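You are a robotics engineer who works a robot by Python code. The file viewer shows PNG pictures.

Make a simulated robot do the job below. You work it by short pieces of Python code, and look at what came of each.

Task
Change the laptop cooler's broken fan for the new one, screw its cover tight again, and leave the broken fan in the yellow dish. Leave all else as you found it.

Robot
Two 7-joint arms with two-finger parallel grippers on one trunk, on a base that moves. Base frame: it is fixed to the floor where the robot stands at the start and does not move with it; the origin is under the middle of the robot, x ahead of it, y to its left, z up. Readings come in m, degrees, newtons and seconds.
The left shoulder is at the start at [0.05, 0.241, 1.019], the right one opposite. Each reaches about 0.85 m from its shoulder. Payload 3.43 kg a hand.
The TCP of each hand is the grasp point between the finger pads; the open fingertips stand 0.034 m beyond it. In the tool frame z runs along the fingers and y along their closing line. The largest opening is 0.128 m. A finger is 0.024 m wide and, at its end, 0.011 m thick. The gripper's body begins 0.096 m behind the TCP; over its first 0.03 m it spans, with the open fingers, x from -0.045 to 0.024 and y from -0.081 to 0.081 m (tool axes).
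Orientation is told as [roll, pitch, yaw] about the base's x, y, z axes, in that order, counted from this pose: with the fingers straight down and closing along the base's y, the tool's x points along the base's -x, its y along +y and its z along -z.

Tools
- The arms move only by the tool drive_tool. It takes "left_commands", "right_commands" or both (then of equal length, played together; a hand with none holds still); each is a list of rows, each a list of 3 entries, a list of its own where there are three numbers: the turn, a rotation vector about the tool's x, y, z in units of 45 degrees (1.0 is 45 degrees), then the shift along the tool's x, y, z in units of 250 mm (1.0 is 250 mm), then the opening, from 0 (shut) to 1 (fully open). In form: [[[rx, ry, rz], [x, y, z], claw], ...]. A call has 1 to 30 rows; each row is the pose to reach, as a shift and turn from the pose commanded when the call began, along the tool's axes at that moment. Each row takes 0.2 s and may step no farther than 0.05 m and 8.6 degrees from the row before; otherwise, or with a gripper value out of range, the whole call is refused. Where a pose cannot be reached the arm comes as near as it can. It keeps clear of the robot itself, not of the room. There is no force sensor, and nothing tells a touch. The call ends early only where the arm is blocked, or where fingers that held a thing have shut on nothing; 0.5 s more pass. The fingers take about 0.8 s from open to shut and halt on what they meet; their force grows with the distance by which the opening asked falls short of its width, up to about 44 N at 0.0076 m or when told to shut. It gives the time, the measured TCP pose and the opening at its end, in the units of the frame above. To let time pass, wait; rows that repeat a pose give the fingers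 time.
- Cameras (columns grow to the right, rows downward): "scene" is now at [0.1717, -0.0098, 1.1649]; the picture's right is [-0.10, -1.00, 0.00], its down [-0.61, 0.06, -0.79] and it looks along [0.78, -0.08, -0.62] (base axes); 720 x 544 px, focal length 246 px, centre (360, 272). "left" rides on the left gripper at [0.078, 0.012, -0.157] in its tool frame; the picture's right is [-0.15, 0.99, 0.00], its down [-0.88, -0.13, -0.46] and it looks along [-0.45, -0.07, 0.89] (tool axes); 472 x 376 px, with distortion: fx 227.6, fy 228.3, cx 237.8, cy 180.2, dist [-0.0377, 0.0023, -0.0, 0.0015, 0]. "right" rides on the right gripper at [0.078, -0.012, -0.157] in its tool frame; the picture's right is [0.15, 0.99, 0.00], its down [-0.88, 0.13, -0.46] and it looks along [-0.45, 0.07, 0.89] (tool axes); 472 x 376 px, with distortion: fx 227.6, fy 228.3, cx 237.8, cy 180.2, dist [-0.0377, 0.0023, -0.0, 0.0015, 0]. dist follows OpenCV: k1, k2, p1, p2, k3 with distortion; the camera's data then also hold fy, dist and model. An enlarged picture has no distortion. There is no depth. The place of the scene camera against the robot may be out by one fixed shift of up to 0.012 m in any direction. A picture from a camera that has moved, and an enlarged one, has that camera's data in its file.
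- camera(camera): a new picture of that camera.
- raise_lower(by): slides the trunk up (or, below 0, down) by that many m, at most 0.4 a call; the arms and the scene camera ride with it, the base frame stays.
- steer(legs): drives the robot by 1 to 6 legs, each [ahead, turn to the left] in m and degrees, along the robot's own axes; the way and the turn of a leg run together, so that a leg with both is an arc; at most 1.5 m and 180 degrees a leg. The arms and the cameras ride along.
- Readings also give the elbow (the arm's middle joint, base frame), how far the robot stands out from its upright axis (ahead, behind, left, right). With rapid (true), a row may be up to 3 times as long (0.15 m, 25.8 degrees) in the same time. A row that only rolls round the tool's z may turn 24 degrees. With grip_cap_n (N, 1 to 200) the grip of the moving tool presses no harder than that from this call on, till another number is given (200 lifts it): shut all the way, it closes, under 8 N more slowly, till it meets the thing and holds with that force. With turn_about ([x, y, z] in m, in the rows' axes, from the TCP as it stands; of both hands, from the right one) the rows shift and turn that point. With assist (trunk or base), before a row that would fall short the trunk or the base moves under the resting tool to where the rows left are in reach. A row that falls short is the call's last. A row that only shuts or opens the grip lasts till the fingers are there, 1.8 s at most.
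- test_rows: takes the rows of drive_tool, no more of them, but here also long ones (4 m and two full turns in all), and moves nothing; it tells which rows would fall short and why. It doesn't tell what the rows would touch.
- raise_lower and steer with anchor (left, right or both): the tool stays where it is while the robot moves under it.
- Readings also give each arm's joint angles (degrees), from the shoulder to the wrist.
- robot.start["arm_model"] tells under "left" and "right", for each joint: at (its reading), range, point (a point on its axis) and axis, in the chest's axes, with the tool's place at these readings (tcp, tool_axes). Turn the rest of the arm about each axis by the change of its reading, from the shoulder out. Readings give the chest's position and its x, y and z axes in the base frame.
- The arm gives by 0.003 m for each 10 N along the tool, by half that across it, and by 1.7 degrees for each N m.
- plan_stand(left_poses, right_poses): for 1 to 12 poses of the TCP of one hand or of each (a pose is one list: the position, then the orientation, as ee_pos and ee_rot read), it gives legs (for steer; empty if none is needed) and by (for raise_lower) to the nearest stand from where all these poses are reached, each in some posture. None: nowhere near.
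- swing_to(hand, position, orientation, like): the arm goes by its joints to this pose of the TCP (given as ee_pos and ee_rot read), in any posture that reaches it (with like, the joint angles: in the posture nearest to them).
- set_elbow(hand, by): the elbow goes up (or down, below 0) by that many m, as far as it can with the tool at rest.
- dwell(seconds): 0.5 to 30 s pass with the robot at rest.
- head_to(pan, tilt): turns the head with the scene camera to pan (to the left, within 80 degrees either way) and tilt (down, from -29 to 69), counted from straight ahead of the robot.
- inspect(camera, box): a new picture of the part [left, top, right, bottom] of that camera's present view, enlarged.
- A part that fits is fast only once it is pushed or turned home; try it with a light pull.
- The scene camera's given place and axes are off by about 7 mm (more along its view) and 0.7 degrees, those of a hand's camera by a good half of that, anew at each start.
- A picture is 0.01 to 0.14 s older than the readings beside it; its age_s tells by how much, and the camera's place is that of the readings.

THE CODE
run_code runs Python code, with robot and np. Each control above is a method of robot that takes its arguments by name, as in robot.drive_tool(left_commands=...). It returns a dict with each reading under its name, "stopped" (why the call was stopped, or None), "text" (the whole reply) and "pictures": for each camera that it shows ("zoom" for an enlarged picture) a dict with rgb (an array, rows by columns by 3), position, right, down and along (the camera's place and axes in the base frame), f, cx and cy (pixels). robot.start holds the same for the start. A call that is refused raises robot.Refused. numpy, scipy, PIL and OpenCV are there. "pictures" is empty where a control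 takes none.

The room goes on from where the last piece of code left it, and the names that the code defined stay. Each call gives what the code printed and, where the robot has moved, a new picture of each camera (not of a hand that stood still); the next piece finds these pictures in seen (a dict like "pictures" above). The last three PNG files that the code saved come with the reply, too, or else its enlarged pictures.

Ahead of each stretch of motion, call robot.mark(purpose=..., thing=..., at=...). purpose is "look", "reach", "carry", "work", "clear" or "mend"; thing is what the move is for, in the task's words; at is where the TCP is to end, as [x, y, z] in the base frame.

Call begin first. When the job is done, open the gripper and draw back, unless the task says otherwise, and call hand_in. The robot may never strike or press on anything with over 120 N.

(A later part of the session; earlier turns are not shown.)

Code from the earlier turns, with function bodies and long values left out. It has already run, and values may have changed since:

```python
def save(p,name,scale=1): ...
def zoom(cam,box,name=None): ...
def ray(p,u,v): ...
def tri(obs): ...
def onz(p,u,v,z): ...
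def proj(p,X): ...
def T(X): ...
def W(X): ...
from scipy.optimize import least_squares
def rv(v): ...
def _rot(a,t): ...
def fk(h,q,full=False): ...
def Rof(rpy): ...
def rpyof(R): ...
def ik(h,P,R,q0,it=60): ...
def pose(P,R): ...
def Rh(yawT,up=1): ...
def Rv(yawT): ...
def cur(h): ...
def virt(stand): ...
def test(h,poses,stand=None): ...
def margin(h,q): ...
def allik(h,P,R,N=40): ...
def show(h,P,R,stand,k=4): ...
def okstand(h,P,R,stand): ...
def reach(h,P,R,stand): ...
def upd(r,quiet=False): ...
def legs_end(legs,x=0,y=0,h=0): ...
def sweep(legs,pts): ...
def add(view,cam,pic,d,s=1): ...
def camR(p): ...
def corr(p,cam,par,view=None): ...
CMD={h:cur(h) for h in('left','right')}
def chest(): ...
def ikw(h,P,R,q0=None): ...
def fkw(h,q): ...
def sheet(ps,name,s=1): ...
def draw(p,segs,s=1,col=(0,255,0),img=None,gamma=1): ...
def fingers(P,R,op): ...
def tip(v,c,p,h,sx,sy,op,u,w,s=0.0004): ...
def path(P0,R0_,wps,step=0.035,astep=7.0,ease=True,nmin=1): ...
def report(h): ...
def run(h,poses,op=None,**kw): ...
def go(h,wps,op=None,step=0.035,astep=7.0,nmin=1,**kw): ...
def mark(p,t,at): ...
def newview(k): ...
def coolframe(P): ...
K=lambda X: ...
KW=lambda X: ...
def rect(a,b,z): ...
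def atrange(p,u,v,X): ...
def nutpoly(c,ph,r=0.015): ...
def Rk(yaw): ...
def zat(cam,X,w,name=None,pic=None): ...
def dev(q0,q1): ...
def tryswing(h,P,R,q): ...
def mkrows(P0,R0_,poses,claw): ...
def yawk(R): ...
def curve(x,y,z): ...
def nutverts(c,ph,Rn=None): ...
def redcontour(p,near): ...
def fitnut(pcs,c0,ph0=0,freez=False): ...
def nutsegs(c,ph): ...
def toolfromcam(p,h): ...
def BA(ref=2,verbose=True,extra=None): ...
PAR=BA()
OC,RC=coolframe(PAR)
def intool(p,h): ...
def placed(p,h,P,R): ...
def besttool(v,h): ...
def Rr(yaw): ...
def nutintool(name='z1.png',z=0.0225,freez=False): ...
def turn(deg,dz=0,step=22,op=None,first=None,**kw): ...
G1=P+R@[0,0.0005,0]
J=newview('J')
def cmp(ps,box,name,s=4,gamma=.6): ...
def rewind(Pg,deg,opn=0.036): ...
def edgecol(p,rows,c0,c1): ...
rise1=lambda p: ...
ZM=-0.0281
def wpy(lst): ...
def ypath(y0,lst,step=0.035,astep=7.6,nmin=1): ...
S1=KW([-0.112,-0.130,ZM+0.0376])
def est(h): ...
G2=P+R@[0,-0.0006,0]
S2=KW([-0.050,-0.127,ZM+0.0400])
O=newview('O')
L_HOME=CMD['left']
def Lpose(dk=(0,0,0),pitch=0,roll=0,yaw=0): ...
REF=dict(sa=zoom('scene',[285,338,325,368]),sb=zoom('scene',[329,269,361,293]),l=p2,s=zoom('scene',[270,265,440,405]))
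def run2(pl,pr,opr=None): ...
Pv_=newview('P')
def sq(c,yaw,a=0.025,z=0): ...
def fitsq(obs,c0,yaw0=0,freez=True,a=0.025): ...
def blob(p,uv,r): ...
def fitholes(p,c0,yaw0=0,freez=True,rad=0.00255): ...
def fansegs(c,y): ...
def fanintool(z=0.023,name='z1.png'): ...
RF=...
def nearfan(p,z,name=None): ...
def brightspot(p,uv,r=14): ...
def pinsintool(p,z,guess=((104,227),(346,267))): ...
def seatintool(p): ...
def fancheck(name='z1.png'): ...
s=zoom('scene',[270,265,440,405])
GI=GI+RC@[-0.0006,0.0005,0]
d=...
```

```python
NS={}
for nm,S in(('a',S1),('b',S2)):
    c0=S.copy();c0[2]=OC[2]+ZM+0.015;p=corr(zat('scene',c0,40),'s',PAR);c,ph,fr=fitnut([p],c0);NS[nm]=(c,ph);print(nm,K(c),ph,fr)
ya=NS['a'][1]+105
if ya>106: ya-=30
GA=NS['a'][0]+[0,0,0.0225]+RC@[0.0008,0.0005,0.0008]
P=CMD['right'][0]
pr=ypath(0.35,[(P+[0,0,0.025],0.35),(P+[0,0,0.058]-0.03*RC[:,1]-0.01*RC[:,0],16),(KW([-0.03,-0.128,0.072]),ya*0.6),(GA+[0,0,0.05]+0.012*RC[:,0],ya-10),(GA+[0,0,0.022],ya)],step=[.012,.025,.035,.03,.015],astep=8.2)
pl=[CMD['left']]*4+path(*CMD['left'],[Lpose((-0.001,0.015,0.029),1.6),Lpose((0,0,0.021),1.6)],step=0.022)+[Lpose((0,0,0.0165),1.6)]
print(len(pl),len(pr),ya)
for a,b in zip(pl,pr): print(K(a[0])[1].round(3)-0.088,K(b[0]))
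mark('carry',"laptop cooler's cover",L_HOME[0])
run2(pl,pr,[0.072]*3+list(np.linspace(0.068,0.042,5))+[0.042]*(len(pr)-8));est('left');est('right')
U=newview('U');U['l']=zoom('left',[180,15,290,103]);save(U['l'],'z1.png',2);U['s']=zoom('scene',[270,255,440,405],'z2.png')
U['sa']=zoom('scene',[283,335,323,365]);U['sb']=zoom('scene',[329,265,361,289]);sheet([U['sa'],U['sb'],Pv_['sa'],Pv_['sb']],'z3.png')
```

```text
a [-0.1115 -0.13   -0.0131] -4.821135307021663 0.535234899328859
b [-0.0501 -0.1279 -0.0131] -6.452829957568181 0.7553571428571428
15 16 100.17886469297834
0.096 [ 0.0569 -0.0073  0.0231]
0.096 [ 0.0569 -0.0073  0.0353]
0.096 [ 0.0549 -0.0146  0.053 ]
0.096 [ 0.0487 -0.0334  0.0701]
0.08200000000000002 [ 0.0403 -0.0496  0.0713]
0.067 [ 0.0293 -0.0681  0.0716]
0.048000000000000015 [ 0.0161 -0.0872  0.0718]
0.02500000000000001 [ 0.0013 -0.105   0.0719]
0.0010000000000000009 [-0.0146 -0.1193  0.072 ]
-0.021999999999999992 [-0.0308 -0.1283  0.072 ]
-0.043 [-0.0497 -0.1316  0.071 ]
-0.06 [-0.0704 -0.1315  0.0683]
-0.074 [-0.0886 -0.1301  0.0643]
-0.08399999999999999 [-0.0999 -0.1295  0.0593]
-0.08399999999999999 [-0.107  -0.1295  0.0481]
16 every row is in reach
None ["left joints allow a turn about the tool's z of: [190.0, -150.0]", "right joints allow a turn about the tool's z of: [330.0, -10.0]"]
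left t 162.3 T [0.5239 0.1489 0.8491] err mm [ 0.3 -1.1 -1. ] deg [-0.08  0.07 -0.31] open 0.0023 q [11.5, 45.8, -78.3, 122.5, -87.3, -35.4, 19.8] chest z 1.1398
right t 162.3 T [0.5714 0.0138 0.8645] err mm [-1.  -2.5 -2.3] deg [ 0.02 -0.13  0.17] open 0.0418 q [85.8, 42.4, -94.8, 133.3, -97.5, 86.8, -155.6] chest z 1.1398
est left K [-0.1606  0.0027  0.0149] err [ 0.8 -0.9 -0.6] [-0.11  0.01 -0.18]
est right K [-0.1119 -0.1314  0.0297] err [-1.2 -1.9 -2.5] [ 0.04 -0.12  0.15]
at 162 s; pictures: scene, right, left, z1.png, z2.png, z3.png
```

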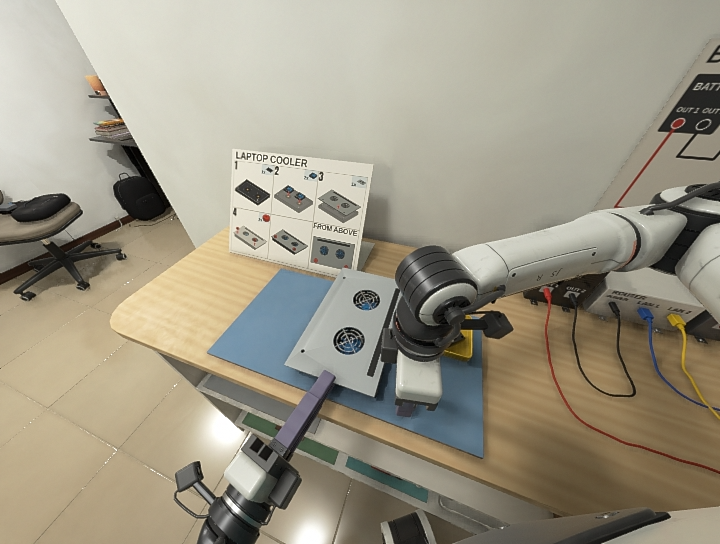

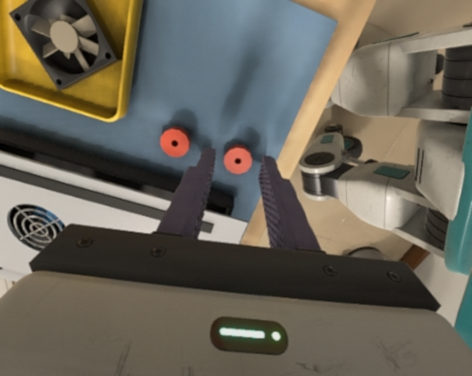

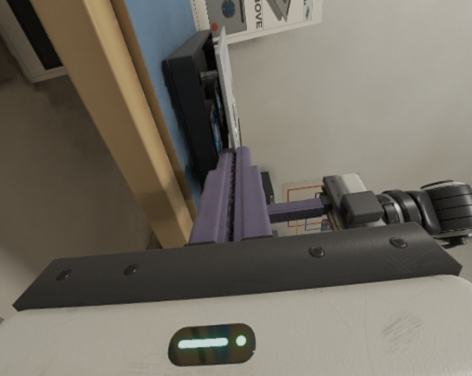

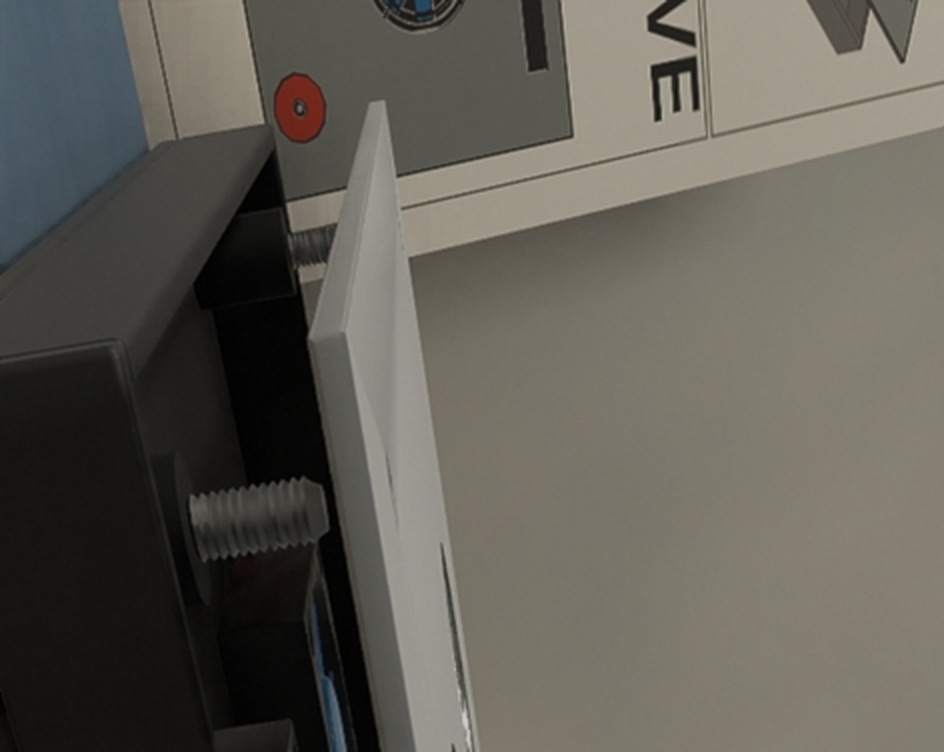

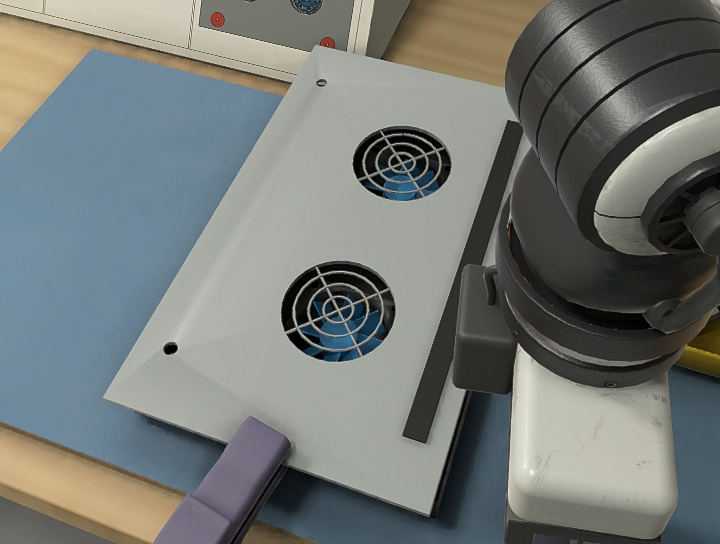

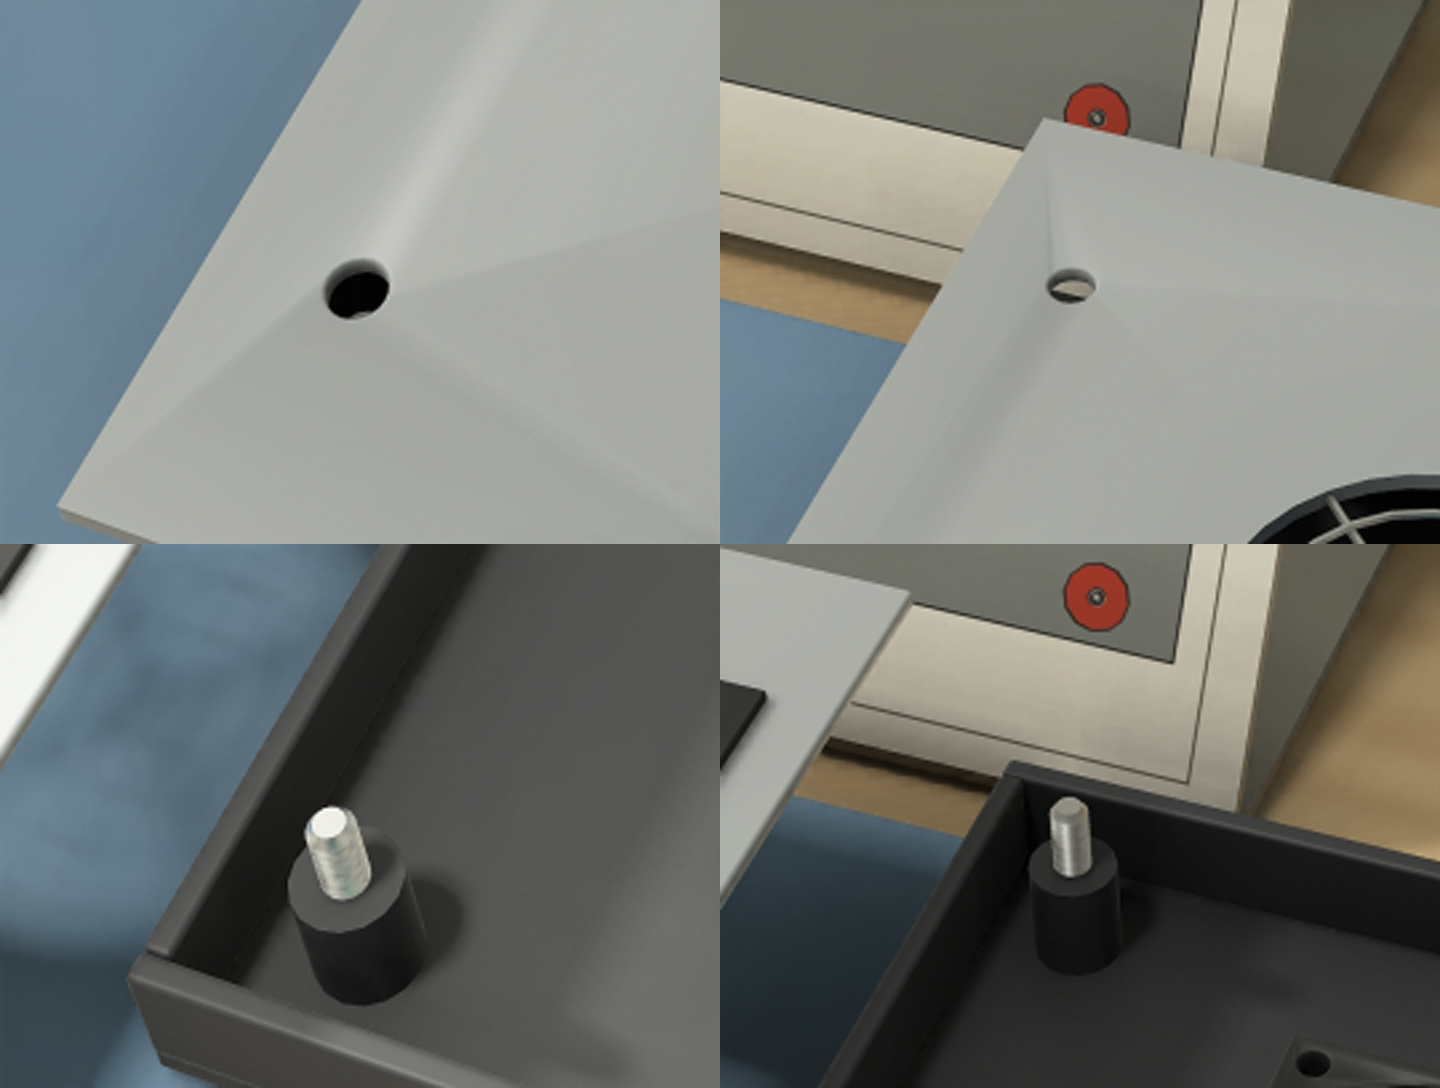

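```python
ST1=onz(corr(Pv_['sa'],'s',PAR),329,279,OC[2]+0.009);ST2=onz(corr(Pv_['sb'],'s',PAR),349,263,OC[2]+0.009);print('studs',K(ST1)*1e3,K(ST2)*1e3)
pl_=placed(U['l'],'left',*est('left'))
f=lambda uv,X:K(atrange(pl_,uv[0]/2,uv[1]/2,KW(X)))*1e3
a=f((346,333),[-.139,.085,0]);b=f((384,100),[.139,.085,0]);c=f((122,342),[-.124,.085,0]);d=f((273,124),[.124,.085,0]);print(a,b,c,d)
s1=f((326,509),K(ST1));h1=f((393,490),K(ST1));s2=f((290,250),K(ST2));h2=f((403,225),K(ST2));print(s1,h1,s2,h2)
z1=(h1[2]-s1[2]+9)*1e-3;z2_=(h2[2]-s2[2]-3)*1e-3;print(z1,z2_,a[2]-c[2]-3,b[2]-d[2]-3)
H1=onz(corr(U['sa'],'s',PAR),356,288,OC[2]+z1);H2=onz(corr(U['sb'],'s',PAR),351,285,OC[2]+z2_)
print('hole-stud',(K(H1)-K(ST1))*1e3,(K(H2)-K(ST2))*1e3)
```

```text
studs [-103.2149   65.9223    9.    ] [105.9044  66.0662   9.    ]
est left K [-0.1606  0.0027  0.0149] err [ 0.8 -0.9 -0.6] [-0.11  0.01 -0.18]
[-139.1447   83.8795   17.2415] [138.9363  83.6503  18.5426] [-124.1261   83.9325   -1.6769] [123.9407  83.7855  -2.3729]
[-103.4739   64.6465   10.7383] [-103.342    65.296    17.4039] [105.8308  65.3138  -2.2741] [105.9083  66.1067  19.064 ]
0.01566562298879714 0.018338161740036222 15.918359393435004 17.915536412113855
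hole-stud [1.3261 0.3786 6.6656] [ 0.1228 -0.6039  9.3382]
at 162 s; pictures: none, as the robot has not moved
```

```python
DX,DY=-0.001,-0.0002
run('left',[Lpose((DX,DY,z),1.45) for z in(0.015,0.0135,0.012,0.0105,0.009,0.007)]);est('left')
p=zoom('left',[200,15,300,95]);sheet([REF['l'],p],'z1.png',1.6)
sheet([REF['sa'],REF['sb'],zoom('scene',[285,338,325,368]),zoom('scene',[329,269,361,293])],'z2.png')
```

```text
NOTE ["left joints allow a turn about the tool's z of: [190.0, -150.0]"]
left t 163.8 T [0.5217 0.1499 0.8409] err mm [-0.9  0.1  0.2] deg [-0.1  -0.18 -0.31] open 0.0023 q [11.2, 45.6, -78.9, 120.9, -90.1, -36.0, 22.5] chest z 1.1397
est left K [-0.163   0.0033  0.0066] err [-0.7 -0.   0.6] [-0.15 -0.24 -0.19]
at 164 s; pictures: scene, left, z1.png, z2.png
```

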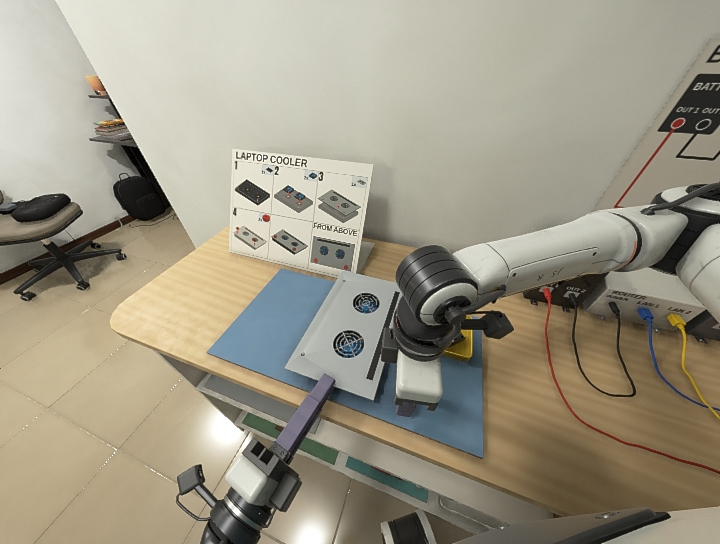

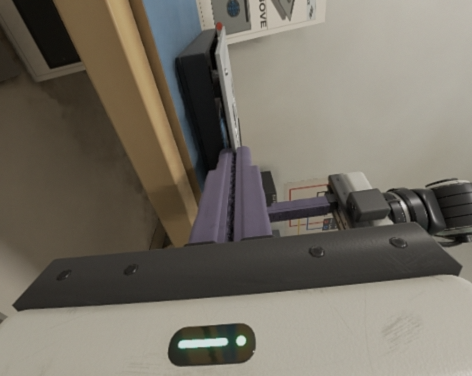

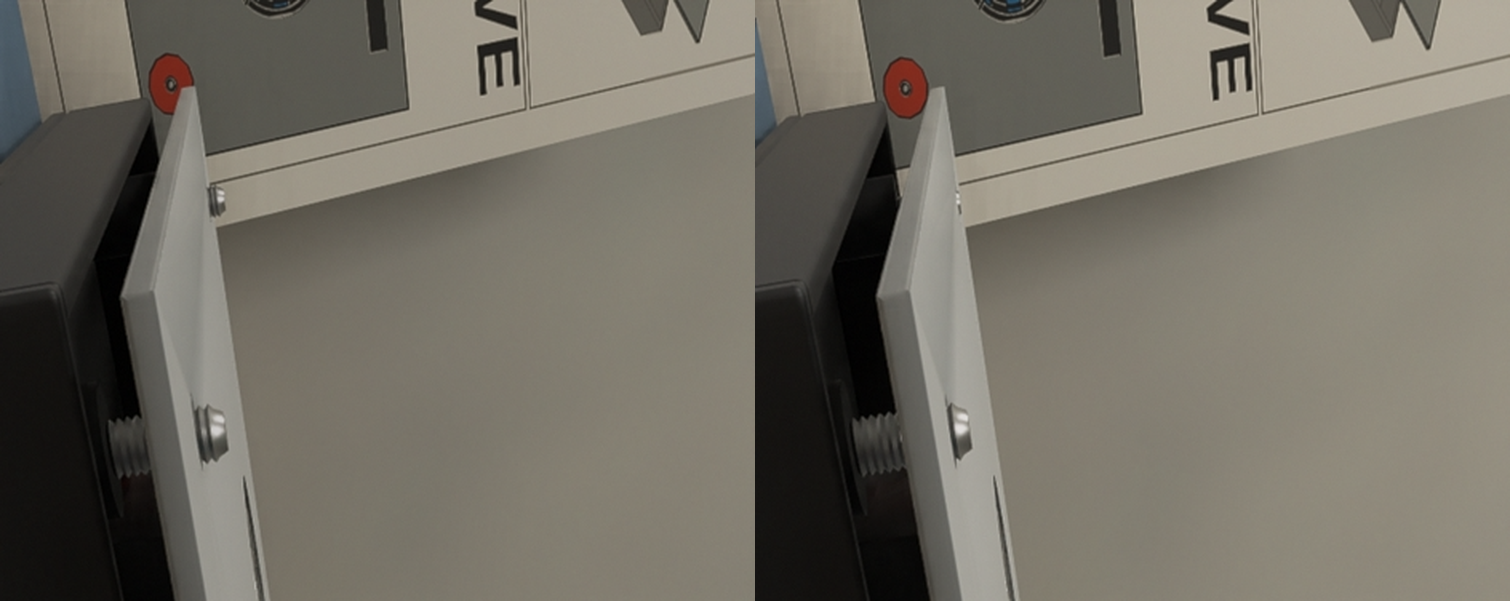

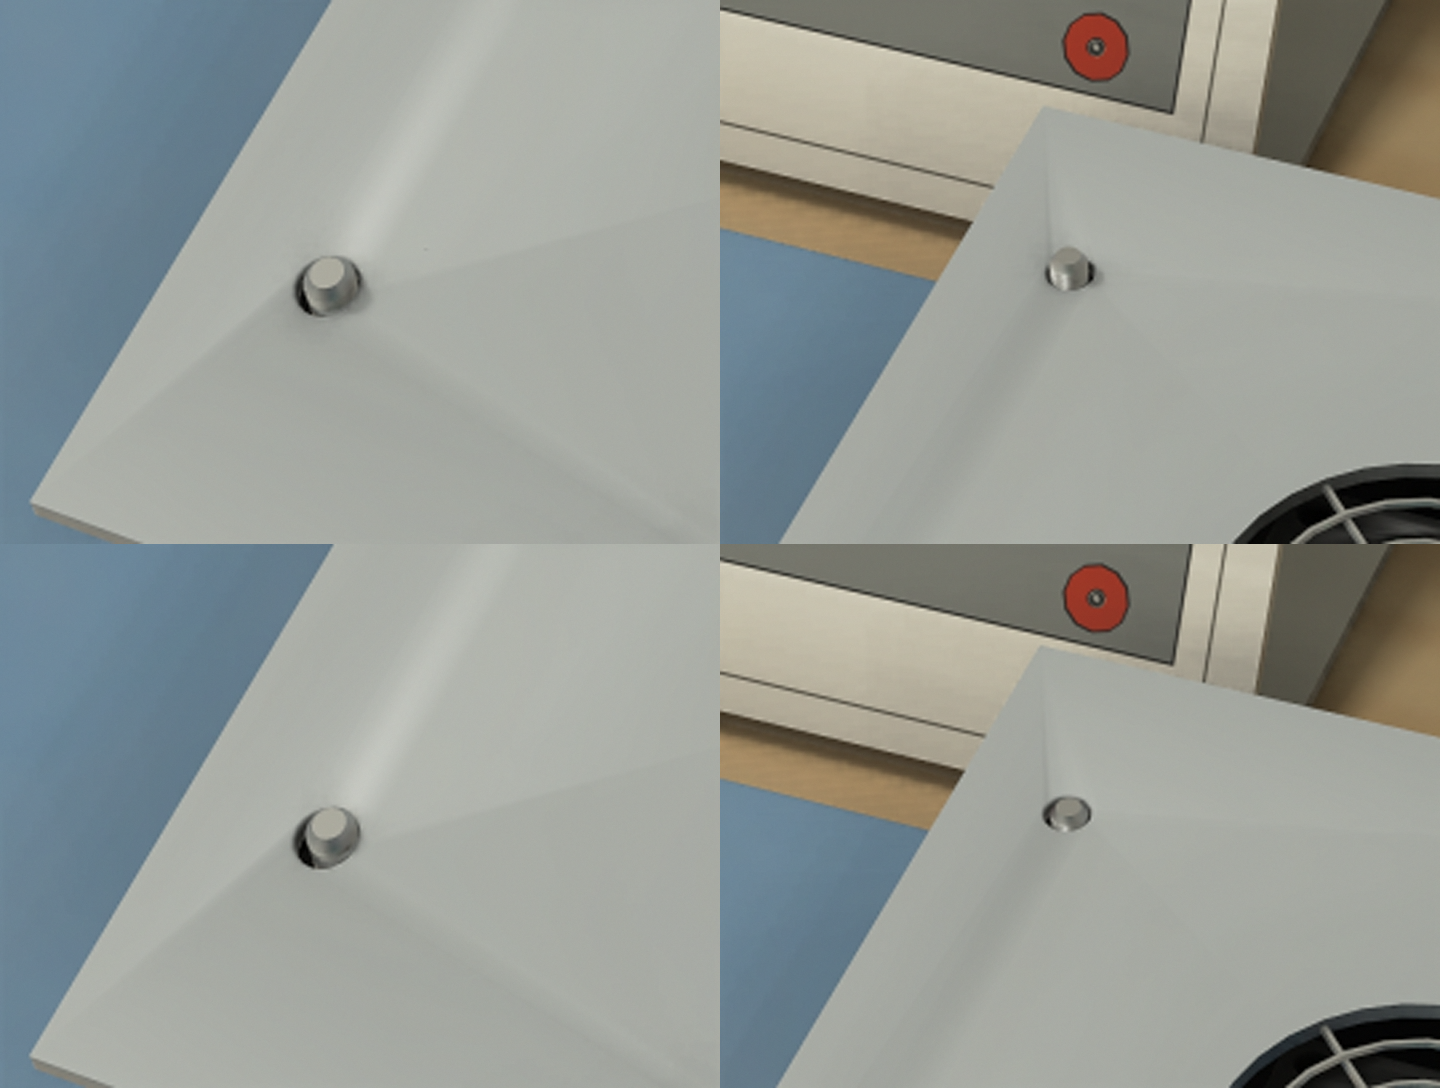

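```python
run('left',[Lpose((-0.0005,-0.0003,0.005),1.2),Lpose((-0.0002,-0.0003,0.003),1.0),Lpose((-0.0002,-0.0003,0.001),0.5),Lpose((-0.0002,-0.0003,-0.0006),0.0)]);est('left')
X=newview('X');X['l']=zoom('left',[200,15,300,95]);sheet([J['stud'],X['l']],'z1.png',1.6)
X['sa']=zoom('scene',[285,338,325,368]);X['sb']=zoom('scene',[329,269,361,293]);sheet([O['sa'],O['sb'],X['sa'],X['sb']],'z2.png')
Pe,Re=est('right');dz=Pe[2]-NS['a'][0][2];_,c=nutintool('z3.png',z=dz);nutintool(None,z=dz,freez=True)
```

```text
NOTE ["left joints allow a turn about the tool's z of: [190.0, -150.0]"]
left t 165.5 T [0.5231 0.1484 0.8337] err mm [-0.3 -1.3 -0.1] deg [-0.09 -0.42 -0.2 ] open 0.0023 q [11.0, 45.3, -78.6, 120.5, -88.2, -35.2, 21.1] chest z 1.1397
est left K [-0.1615  0.0027 -0.0006] err [ 0.  -0.6  0.2] [-0.12 -0.37 -0.15]
est right K [-0.1116 -0.1317  0.0298] err [-0.9 -2.2 -2.4] [ 0.12 -0.11 -0.04]
nut in tool mm [-0.98  0.18 42.86] phase 14.4 0.72
nut in tool mm [-1.06  0.19 43.04] phase 14.3 0.72
at 166 s; pictures: scene, left, z1.png, z2.png, z3.png
```

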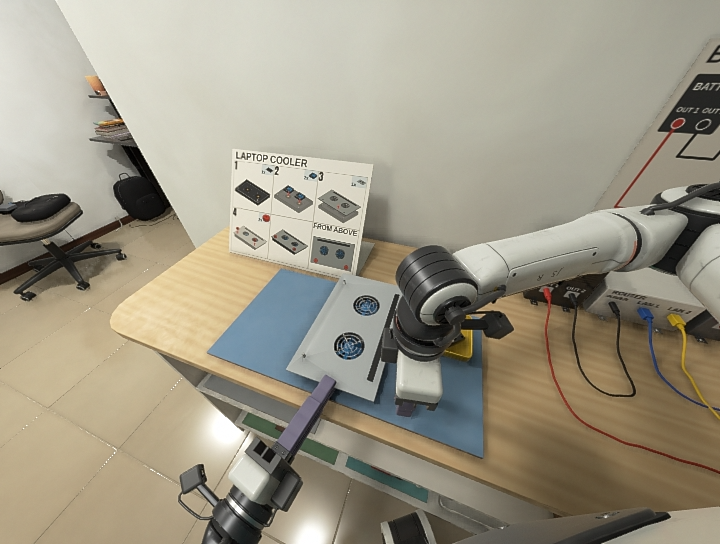

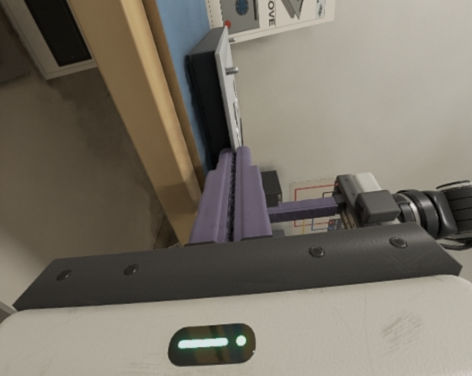

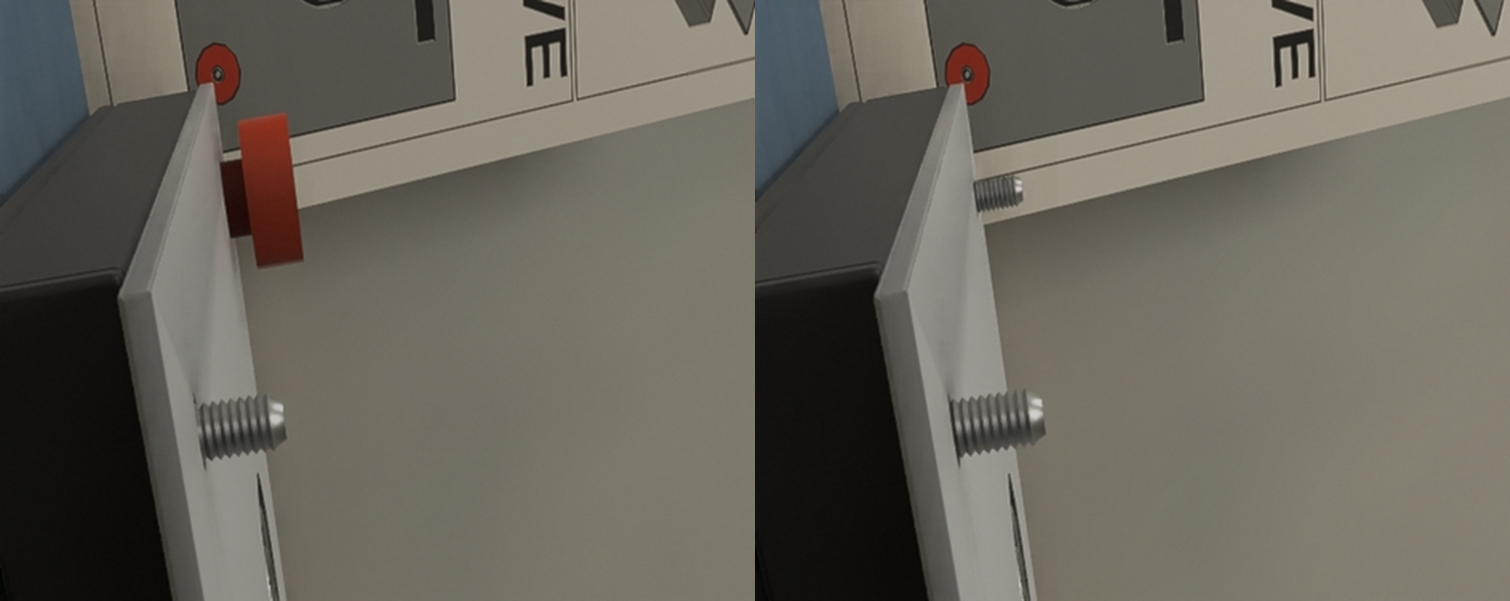

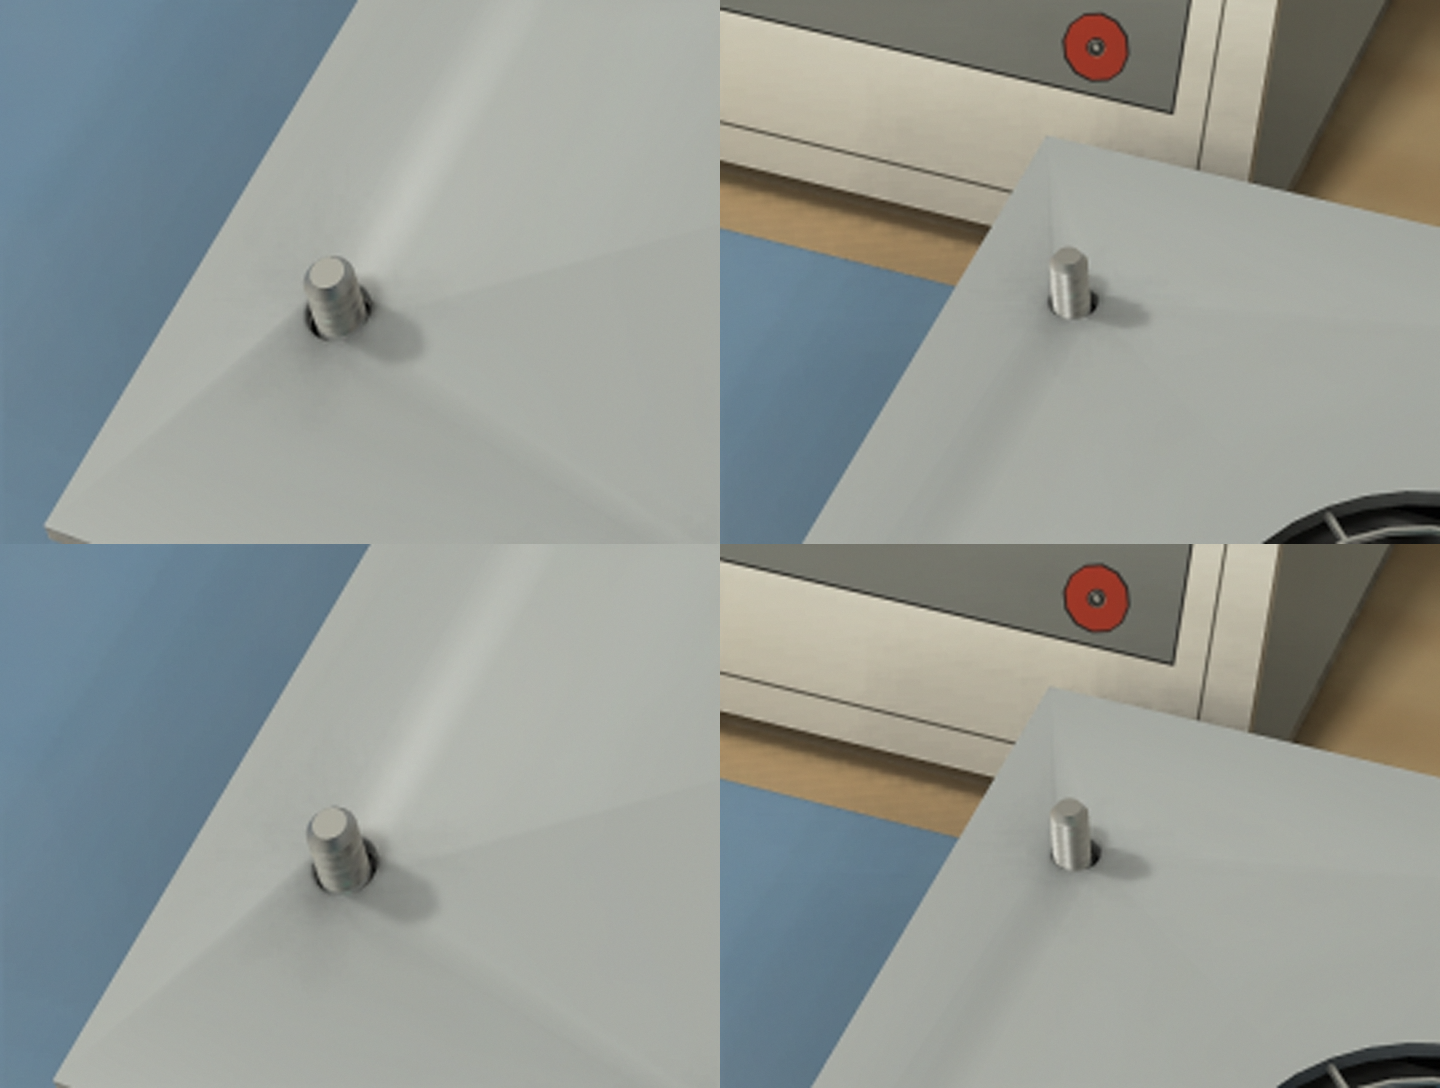

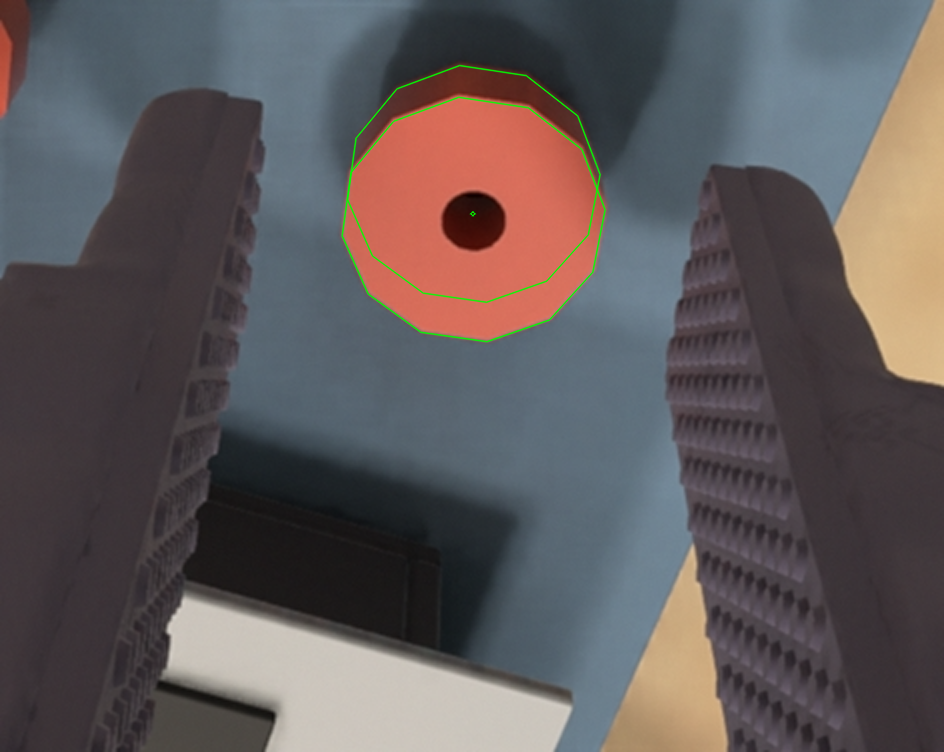

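```python
P,R=CMD['right'];GA=P+R@[c[0],c[1]+0.0002,0.0429-0.0228]
mark('reach',"cover's near thumb nut",GA)
ps=path(P,R,[(GA,R)],step=0.011)
run2([Lpose((-0.0003,0.0003,-0.0004),-0.3)],ps+[ps[-1]],[0.042]*len(ps)+[0.042]) if False else run2([Lpose((-0.0003,0.0003,-0.0004),-0.3)],ps)
nutintool(None,freez=True);est('right')
run('right',[CMD['right']],0);nutintool(freez=True);_,ca=nutintool(None);est('right');est('left')
X['l']=zoom('left',[200,15,300,95]);sheet([J['stud'],X['l']],'z3.png',1.6)
X['sa']=zoom('scene',[285,338,325,368]);X['sb']=zoom('scene',[329,269,361,293]);sheet([X['sa'],X['sb']],'z2.png')
```

```text
3 every row is in reach
None ["left joints allow a turn about the tool's z of: [190.0, -150.0]", "right joints allow a turn about the tool's z of: [330.0, -10.0]"]
left t 166.6 T [0.5232 0.1483 0.8341] err mm [-0.1 -2.  -0. ] deg [ 0.02 -0.13 -0.2 ] open 0.0023 q [11.0, 45.4, -78.4, 121.0, -86.6, -34.9, 19.6] chest z 1.1398
right t 166.6 T [0.57   0.0148 0.8455] err mm [-1.8 -2.3 -1.2] deg [ 0.02 -0.13 -0.03] open 0.0418 q [83.5, 42.1, -96.7, 132.4, -101.1, 85.4, -155.5] chest z 1.1398
nut in tool mm [ 0.31 -0.23 23.46] phase 14.5 0.69
est right K [-0.1125 -0.1304  0.0107] err [-1.3 -1.8 -1.4] [ 0.05 -0.2  -0.02]
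NOTE ["right joints allow a turn about the tool's z of: [330.0, -10.0]"]
right t 167.6 T [0.57   0.0148 0.8453] err mm [-1.8 -2.3 -1.4] deg [ 0.12 -0.11 -0.03] open 0.0244 q [83.5, 42.1, -96.7, 132.5, -101.1, 85.3, -155.5] chest z 1.1397
nut in tool mm [ 0.18 -0.22 23.54] phase 13.9 0.6
nut in tool mm [ 0.67 -0.28 22.5 ] phase 14.0 0.57
est right K [-0.1125 -0.1304  0.0104] err [-1.2 -1.8 -1.7] [ 0.11 -0.2  -0.02]
est left K [-0.1615  0.0025 -0.0007] err [ 0.2 -1.3 -0.3] [ 0.03 -0.13 -0.16]
at 168 s; pictures: scene, right, z1.png, z3.png, z2.png
```

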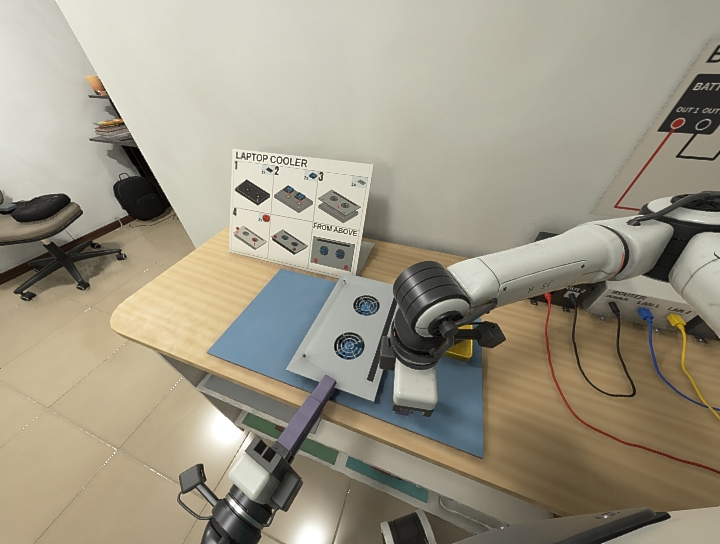

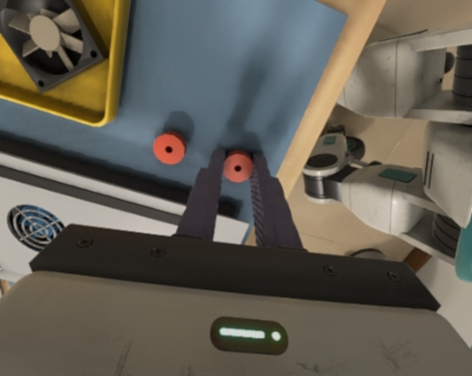

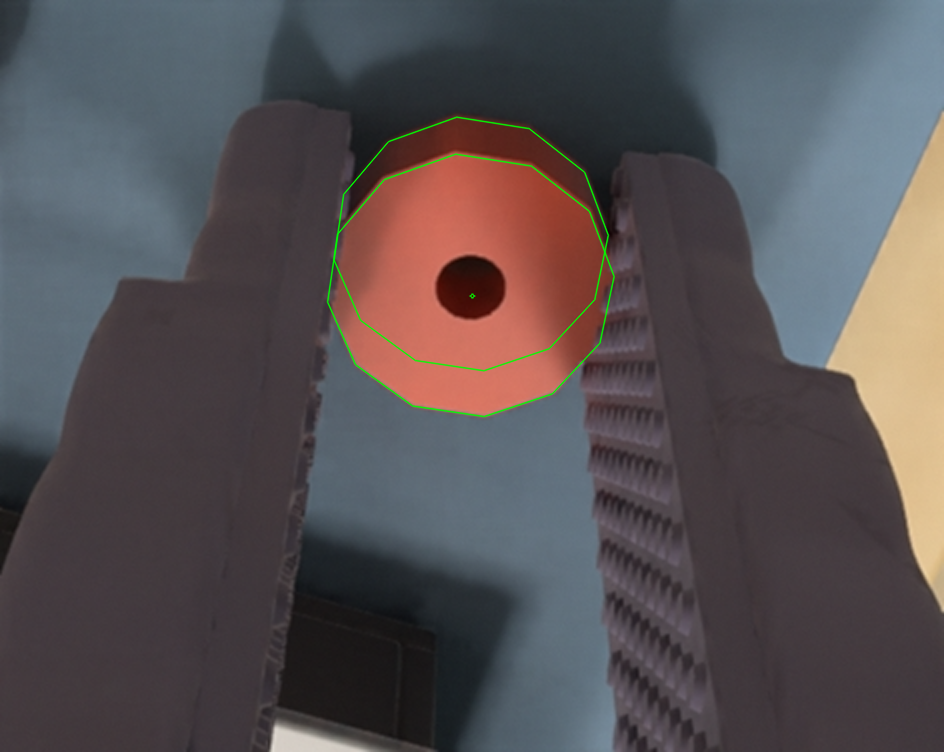

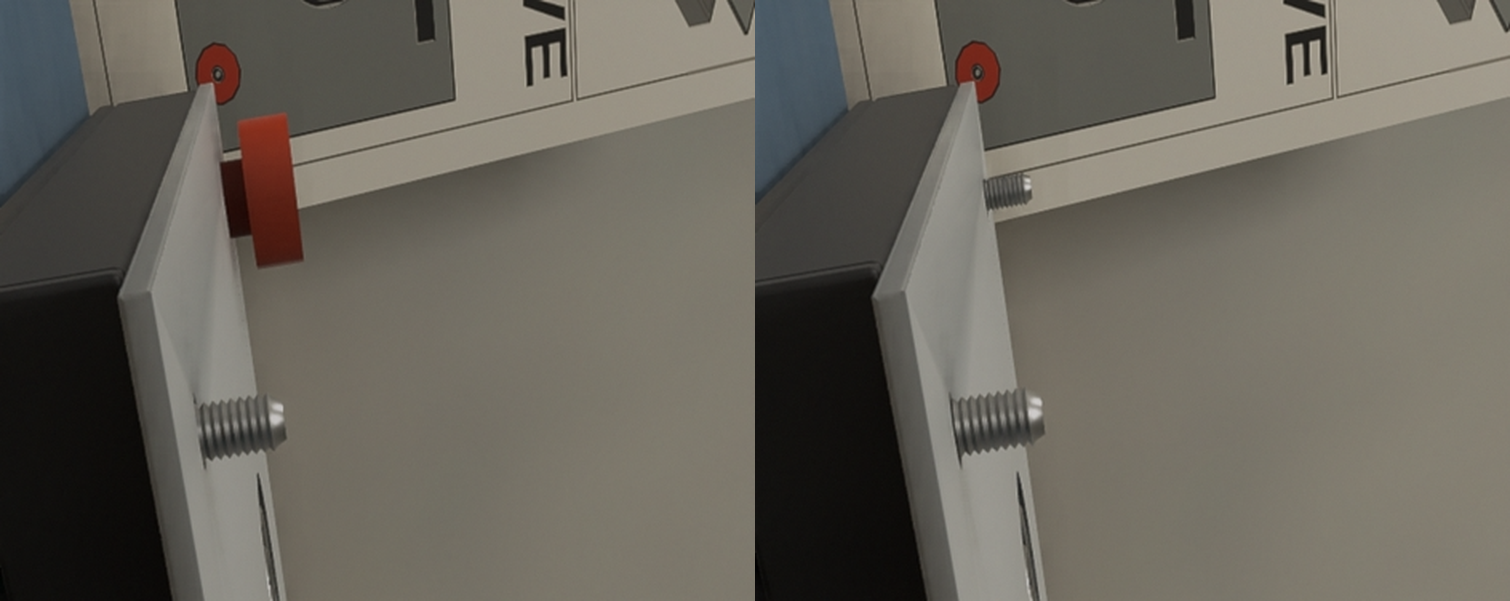

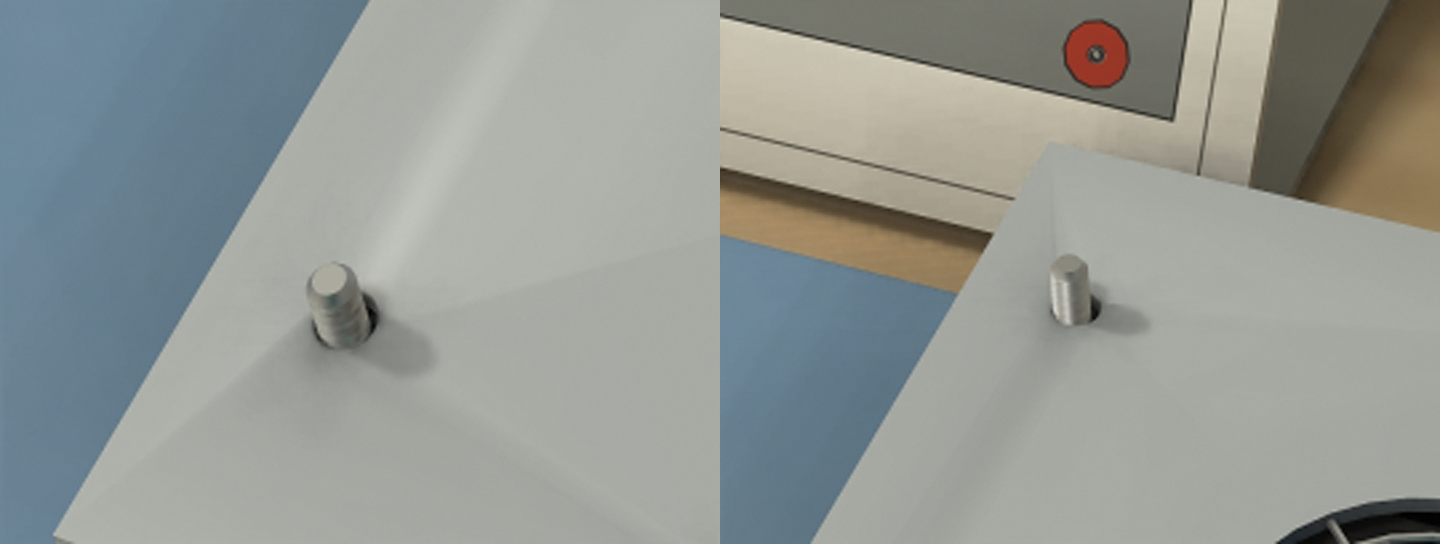

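```python
ST1=onz(corr(X['sa'],'s',PAR),329,279.5,OC[2]+0.009);ST2=onz(corr(X['sb'],'s',PAR),349,264,OC[2]+0.009);print('studs',K(ST1)*1e3,K(ST2)*1e3,K(G1),K(G2))
T1=G1+RC@[0.0003,0.0002,0]
P=CMD['right'][0]
ps=ypath(ya,[(P+[0,0,0.025],ya),(P+[0,0,0.055]+0.015*RC[:,1],ya+1),(T1+[0,0,0.034]-0.015*RC[:,1],104),(T1+[0,0,0.019],104),(T1+[0,0,0.013],104)],step=[.013,.02,.04,.014,.006])
mark('carry',"cover's near thumb nut",T1+[0,0,0.005])
run2([Lpose((-0.0004,0.0009,-0.0004),-0.3)],ps);est('right');est('left')
Y=newview('Y');Y['l']=zoom('left',[210,35,290,99]);save(Y['l'],'z1.png',2);Y['sa']=zoom('scene',[285,333,325,363],'z2.png');Y['r'],ca=nutintool('z3.png',z=0.0235)
```

```text
studs [-103.2183   66.0276    9.    ] [105.9074  66.1131   9.    ] [-0.1034  0.0654  0.0375] [0.1062 0.0673 0.0386]
11 every row is in reach
None ["left joints allow a turn about the tool's z of: [190.0, -150.0]", "right joints allow a turn about the tool's z of: [340.0, 0.0]"]
left t 170.3 T [0.5234 0.1507 0.8346] err mm [ 0.2 -0.2  0.5] deg [ 0.04 -0.03 -0.3 ] open 0.0023 q [11.1, 45.6, -78.3, 121.0, -86.6, -34.7, 19.9] chest z 1.1399
right t 170.3 T [0.5823 0.2113 0.8826] err mm [-0.4  0.1 -2.5] deg [ 0.13 -0.12 -0.05] open 0.0244 q [88.4, 9.4, -91.9, 91.3, -91.7, 87.9, -168.5] chest z 1.1399
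est right K [-0.1033  0.0656  0.0479] err [-0.2  0.  -2.6] [ 0.2  -0.16 -0.13]
est left K [-0.162   0.005   0.0003] err [-0.2  0.5  0.8] [ 0.02 -0.05 -0.27]
nut in tool mm [ 0.24 -0.19 23.5 ] phase 13.7 0.61
at 170 s; pictures: scene, right, z1.png, z2.png, z3.png
```

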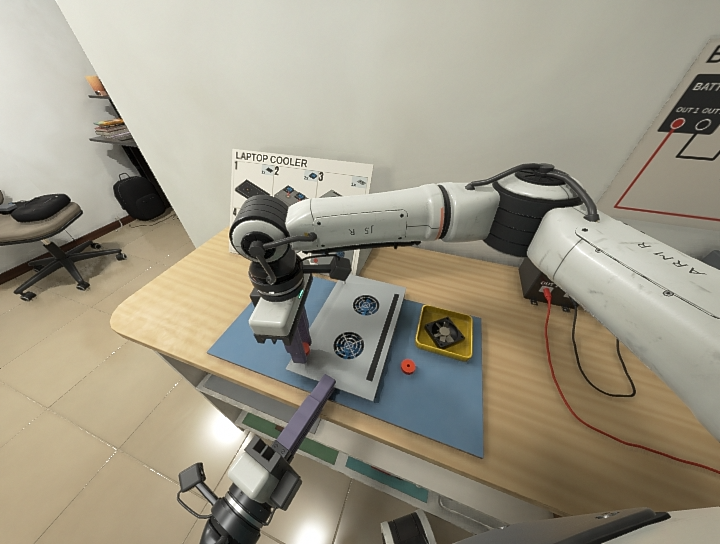

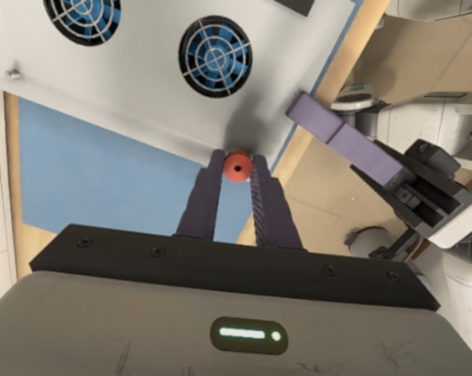

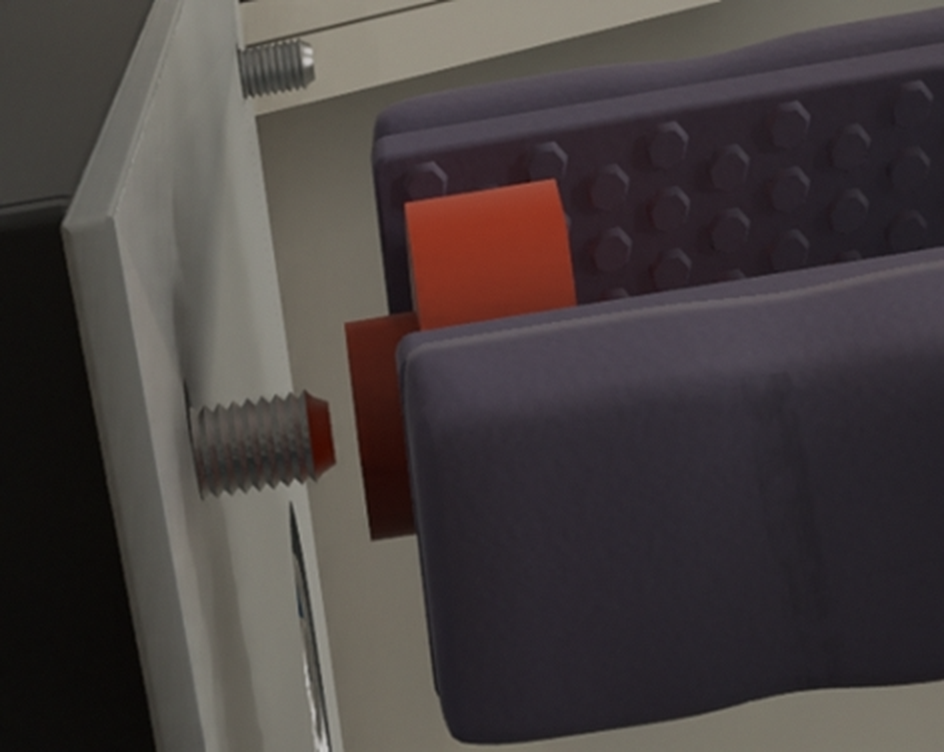

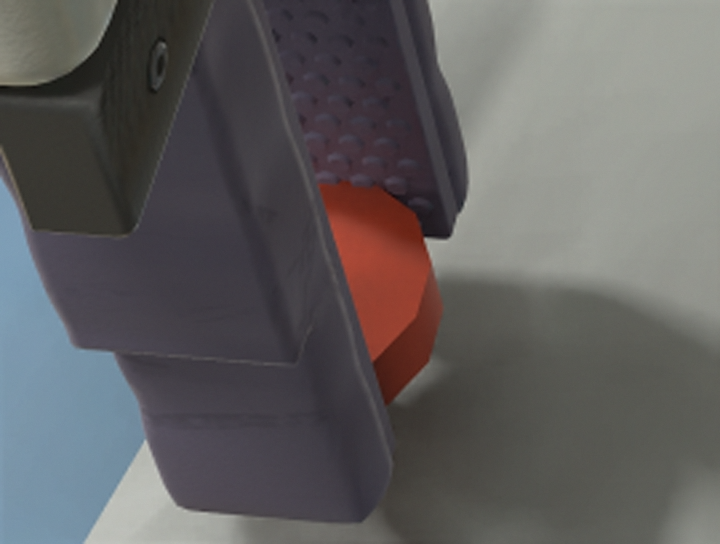

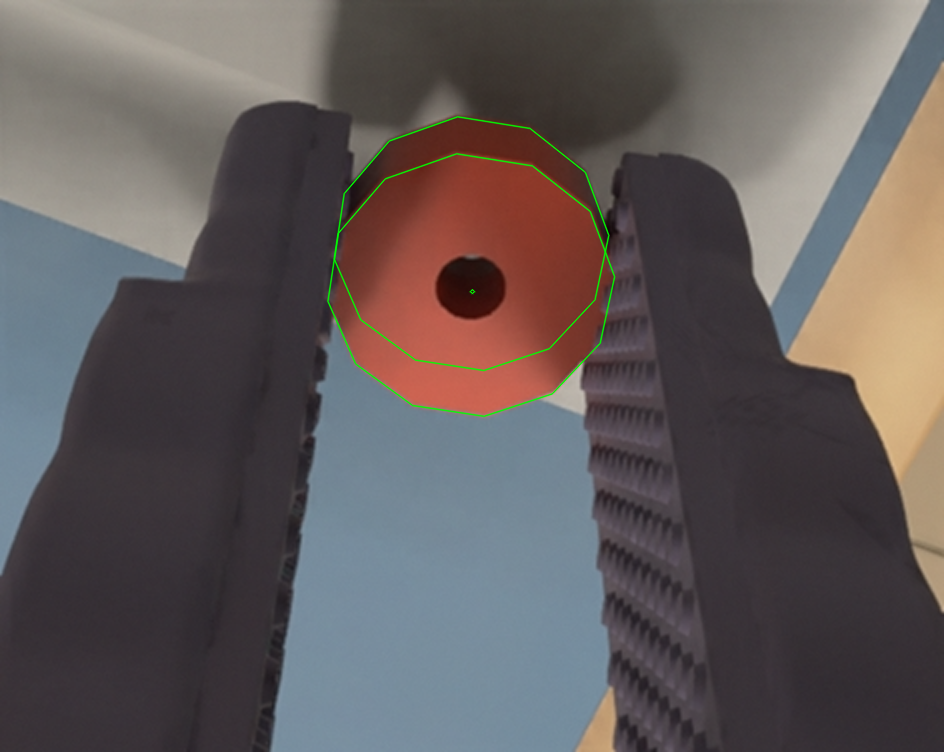

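```python
ps_=corr(Y['sa'],'s',PAR);zt=OC[2]+0.02575
vs=np.array([onz(ps_,*uv,zt) for uv in((373,185),(416,214),(432,261),(417,316))])
def fitverts(vs,c0):
    def res(x):
        v=nutverts(c0+np.r_[x[:2],0]*1e-3,x[2])[:12];return np.concatenate([(v[np.argmin(np.linalg.norm(v[:,:2]-w[:2],axis=1))]-w)[:2]*1e3 for w in vs])
    s=min((least_squares(res,[0,0,a]) for a in(0,10,-10)),key=lambda s:s.cost);return np.r_[s.x[:2],0]@RC,s.x[2],np.abs(s.fun).max()
d,ph,e=fitverts(vs,ST1);print(d,ph,e)
if np.linalg.norm(d)<0.8:
    P,R=CMD['right'];run('right',[(P-[0,0,z],R) for z in(0.0015,0.003,0.005,0.007)]);est('right')
    Y['l2']=zoom('left',[210,35,290,99]);save(Y['l2'],'z1.png',2);nutintool('z3.png',z=0.0235)
```

```text
[ 0.9329 -0.7825  0.    ] -0.8899260726667758 0.17193923094882546
at 170 s; pictures: none, as the robot has not moved
```

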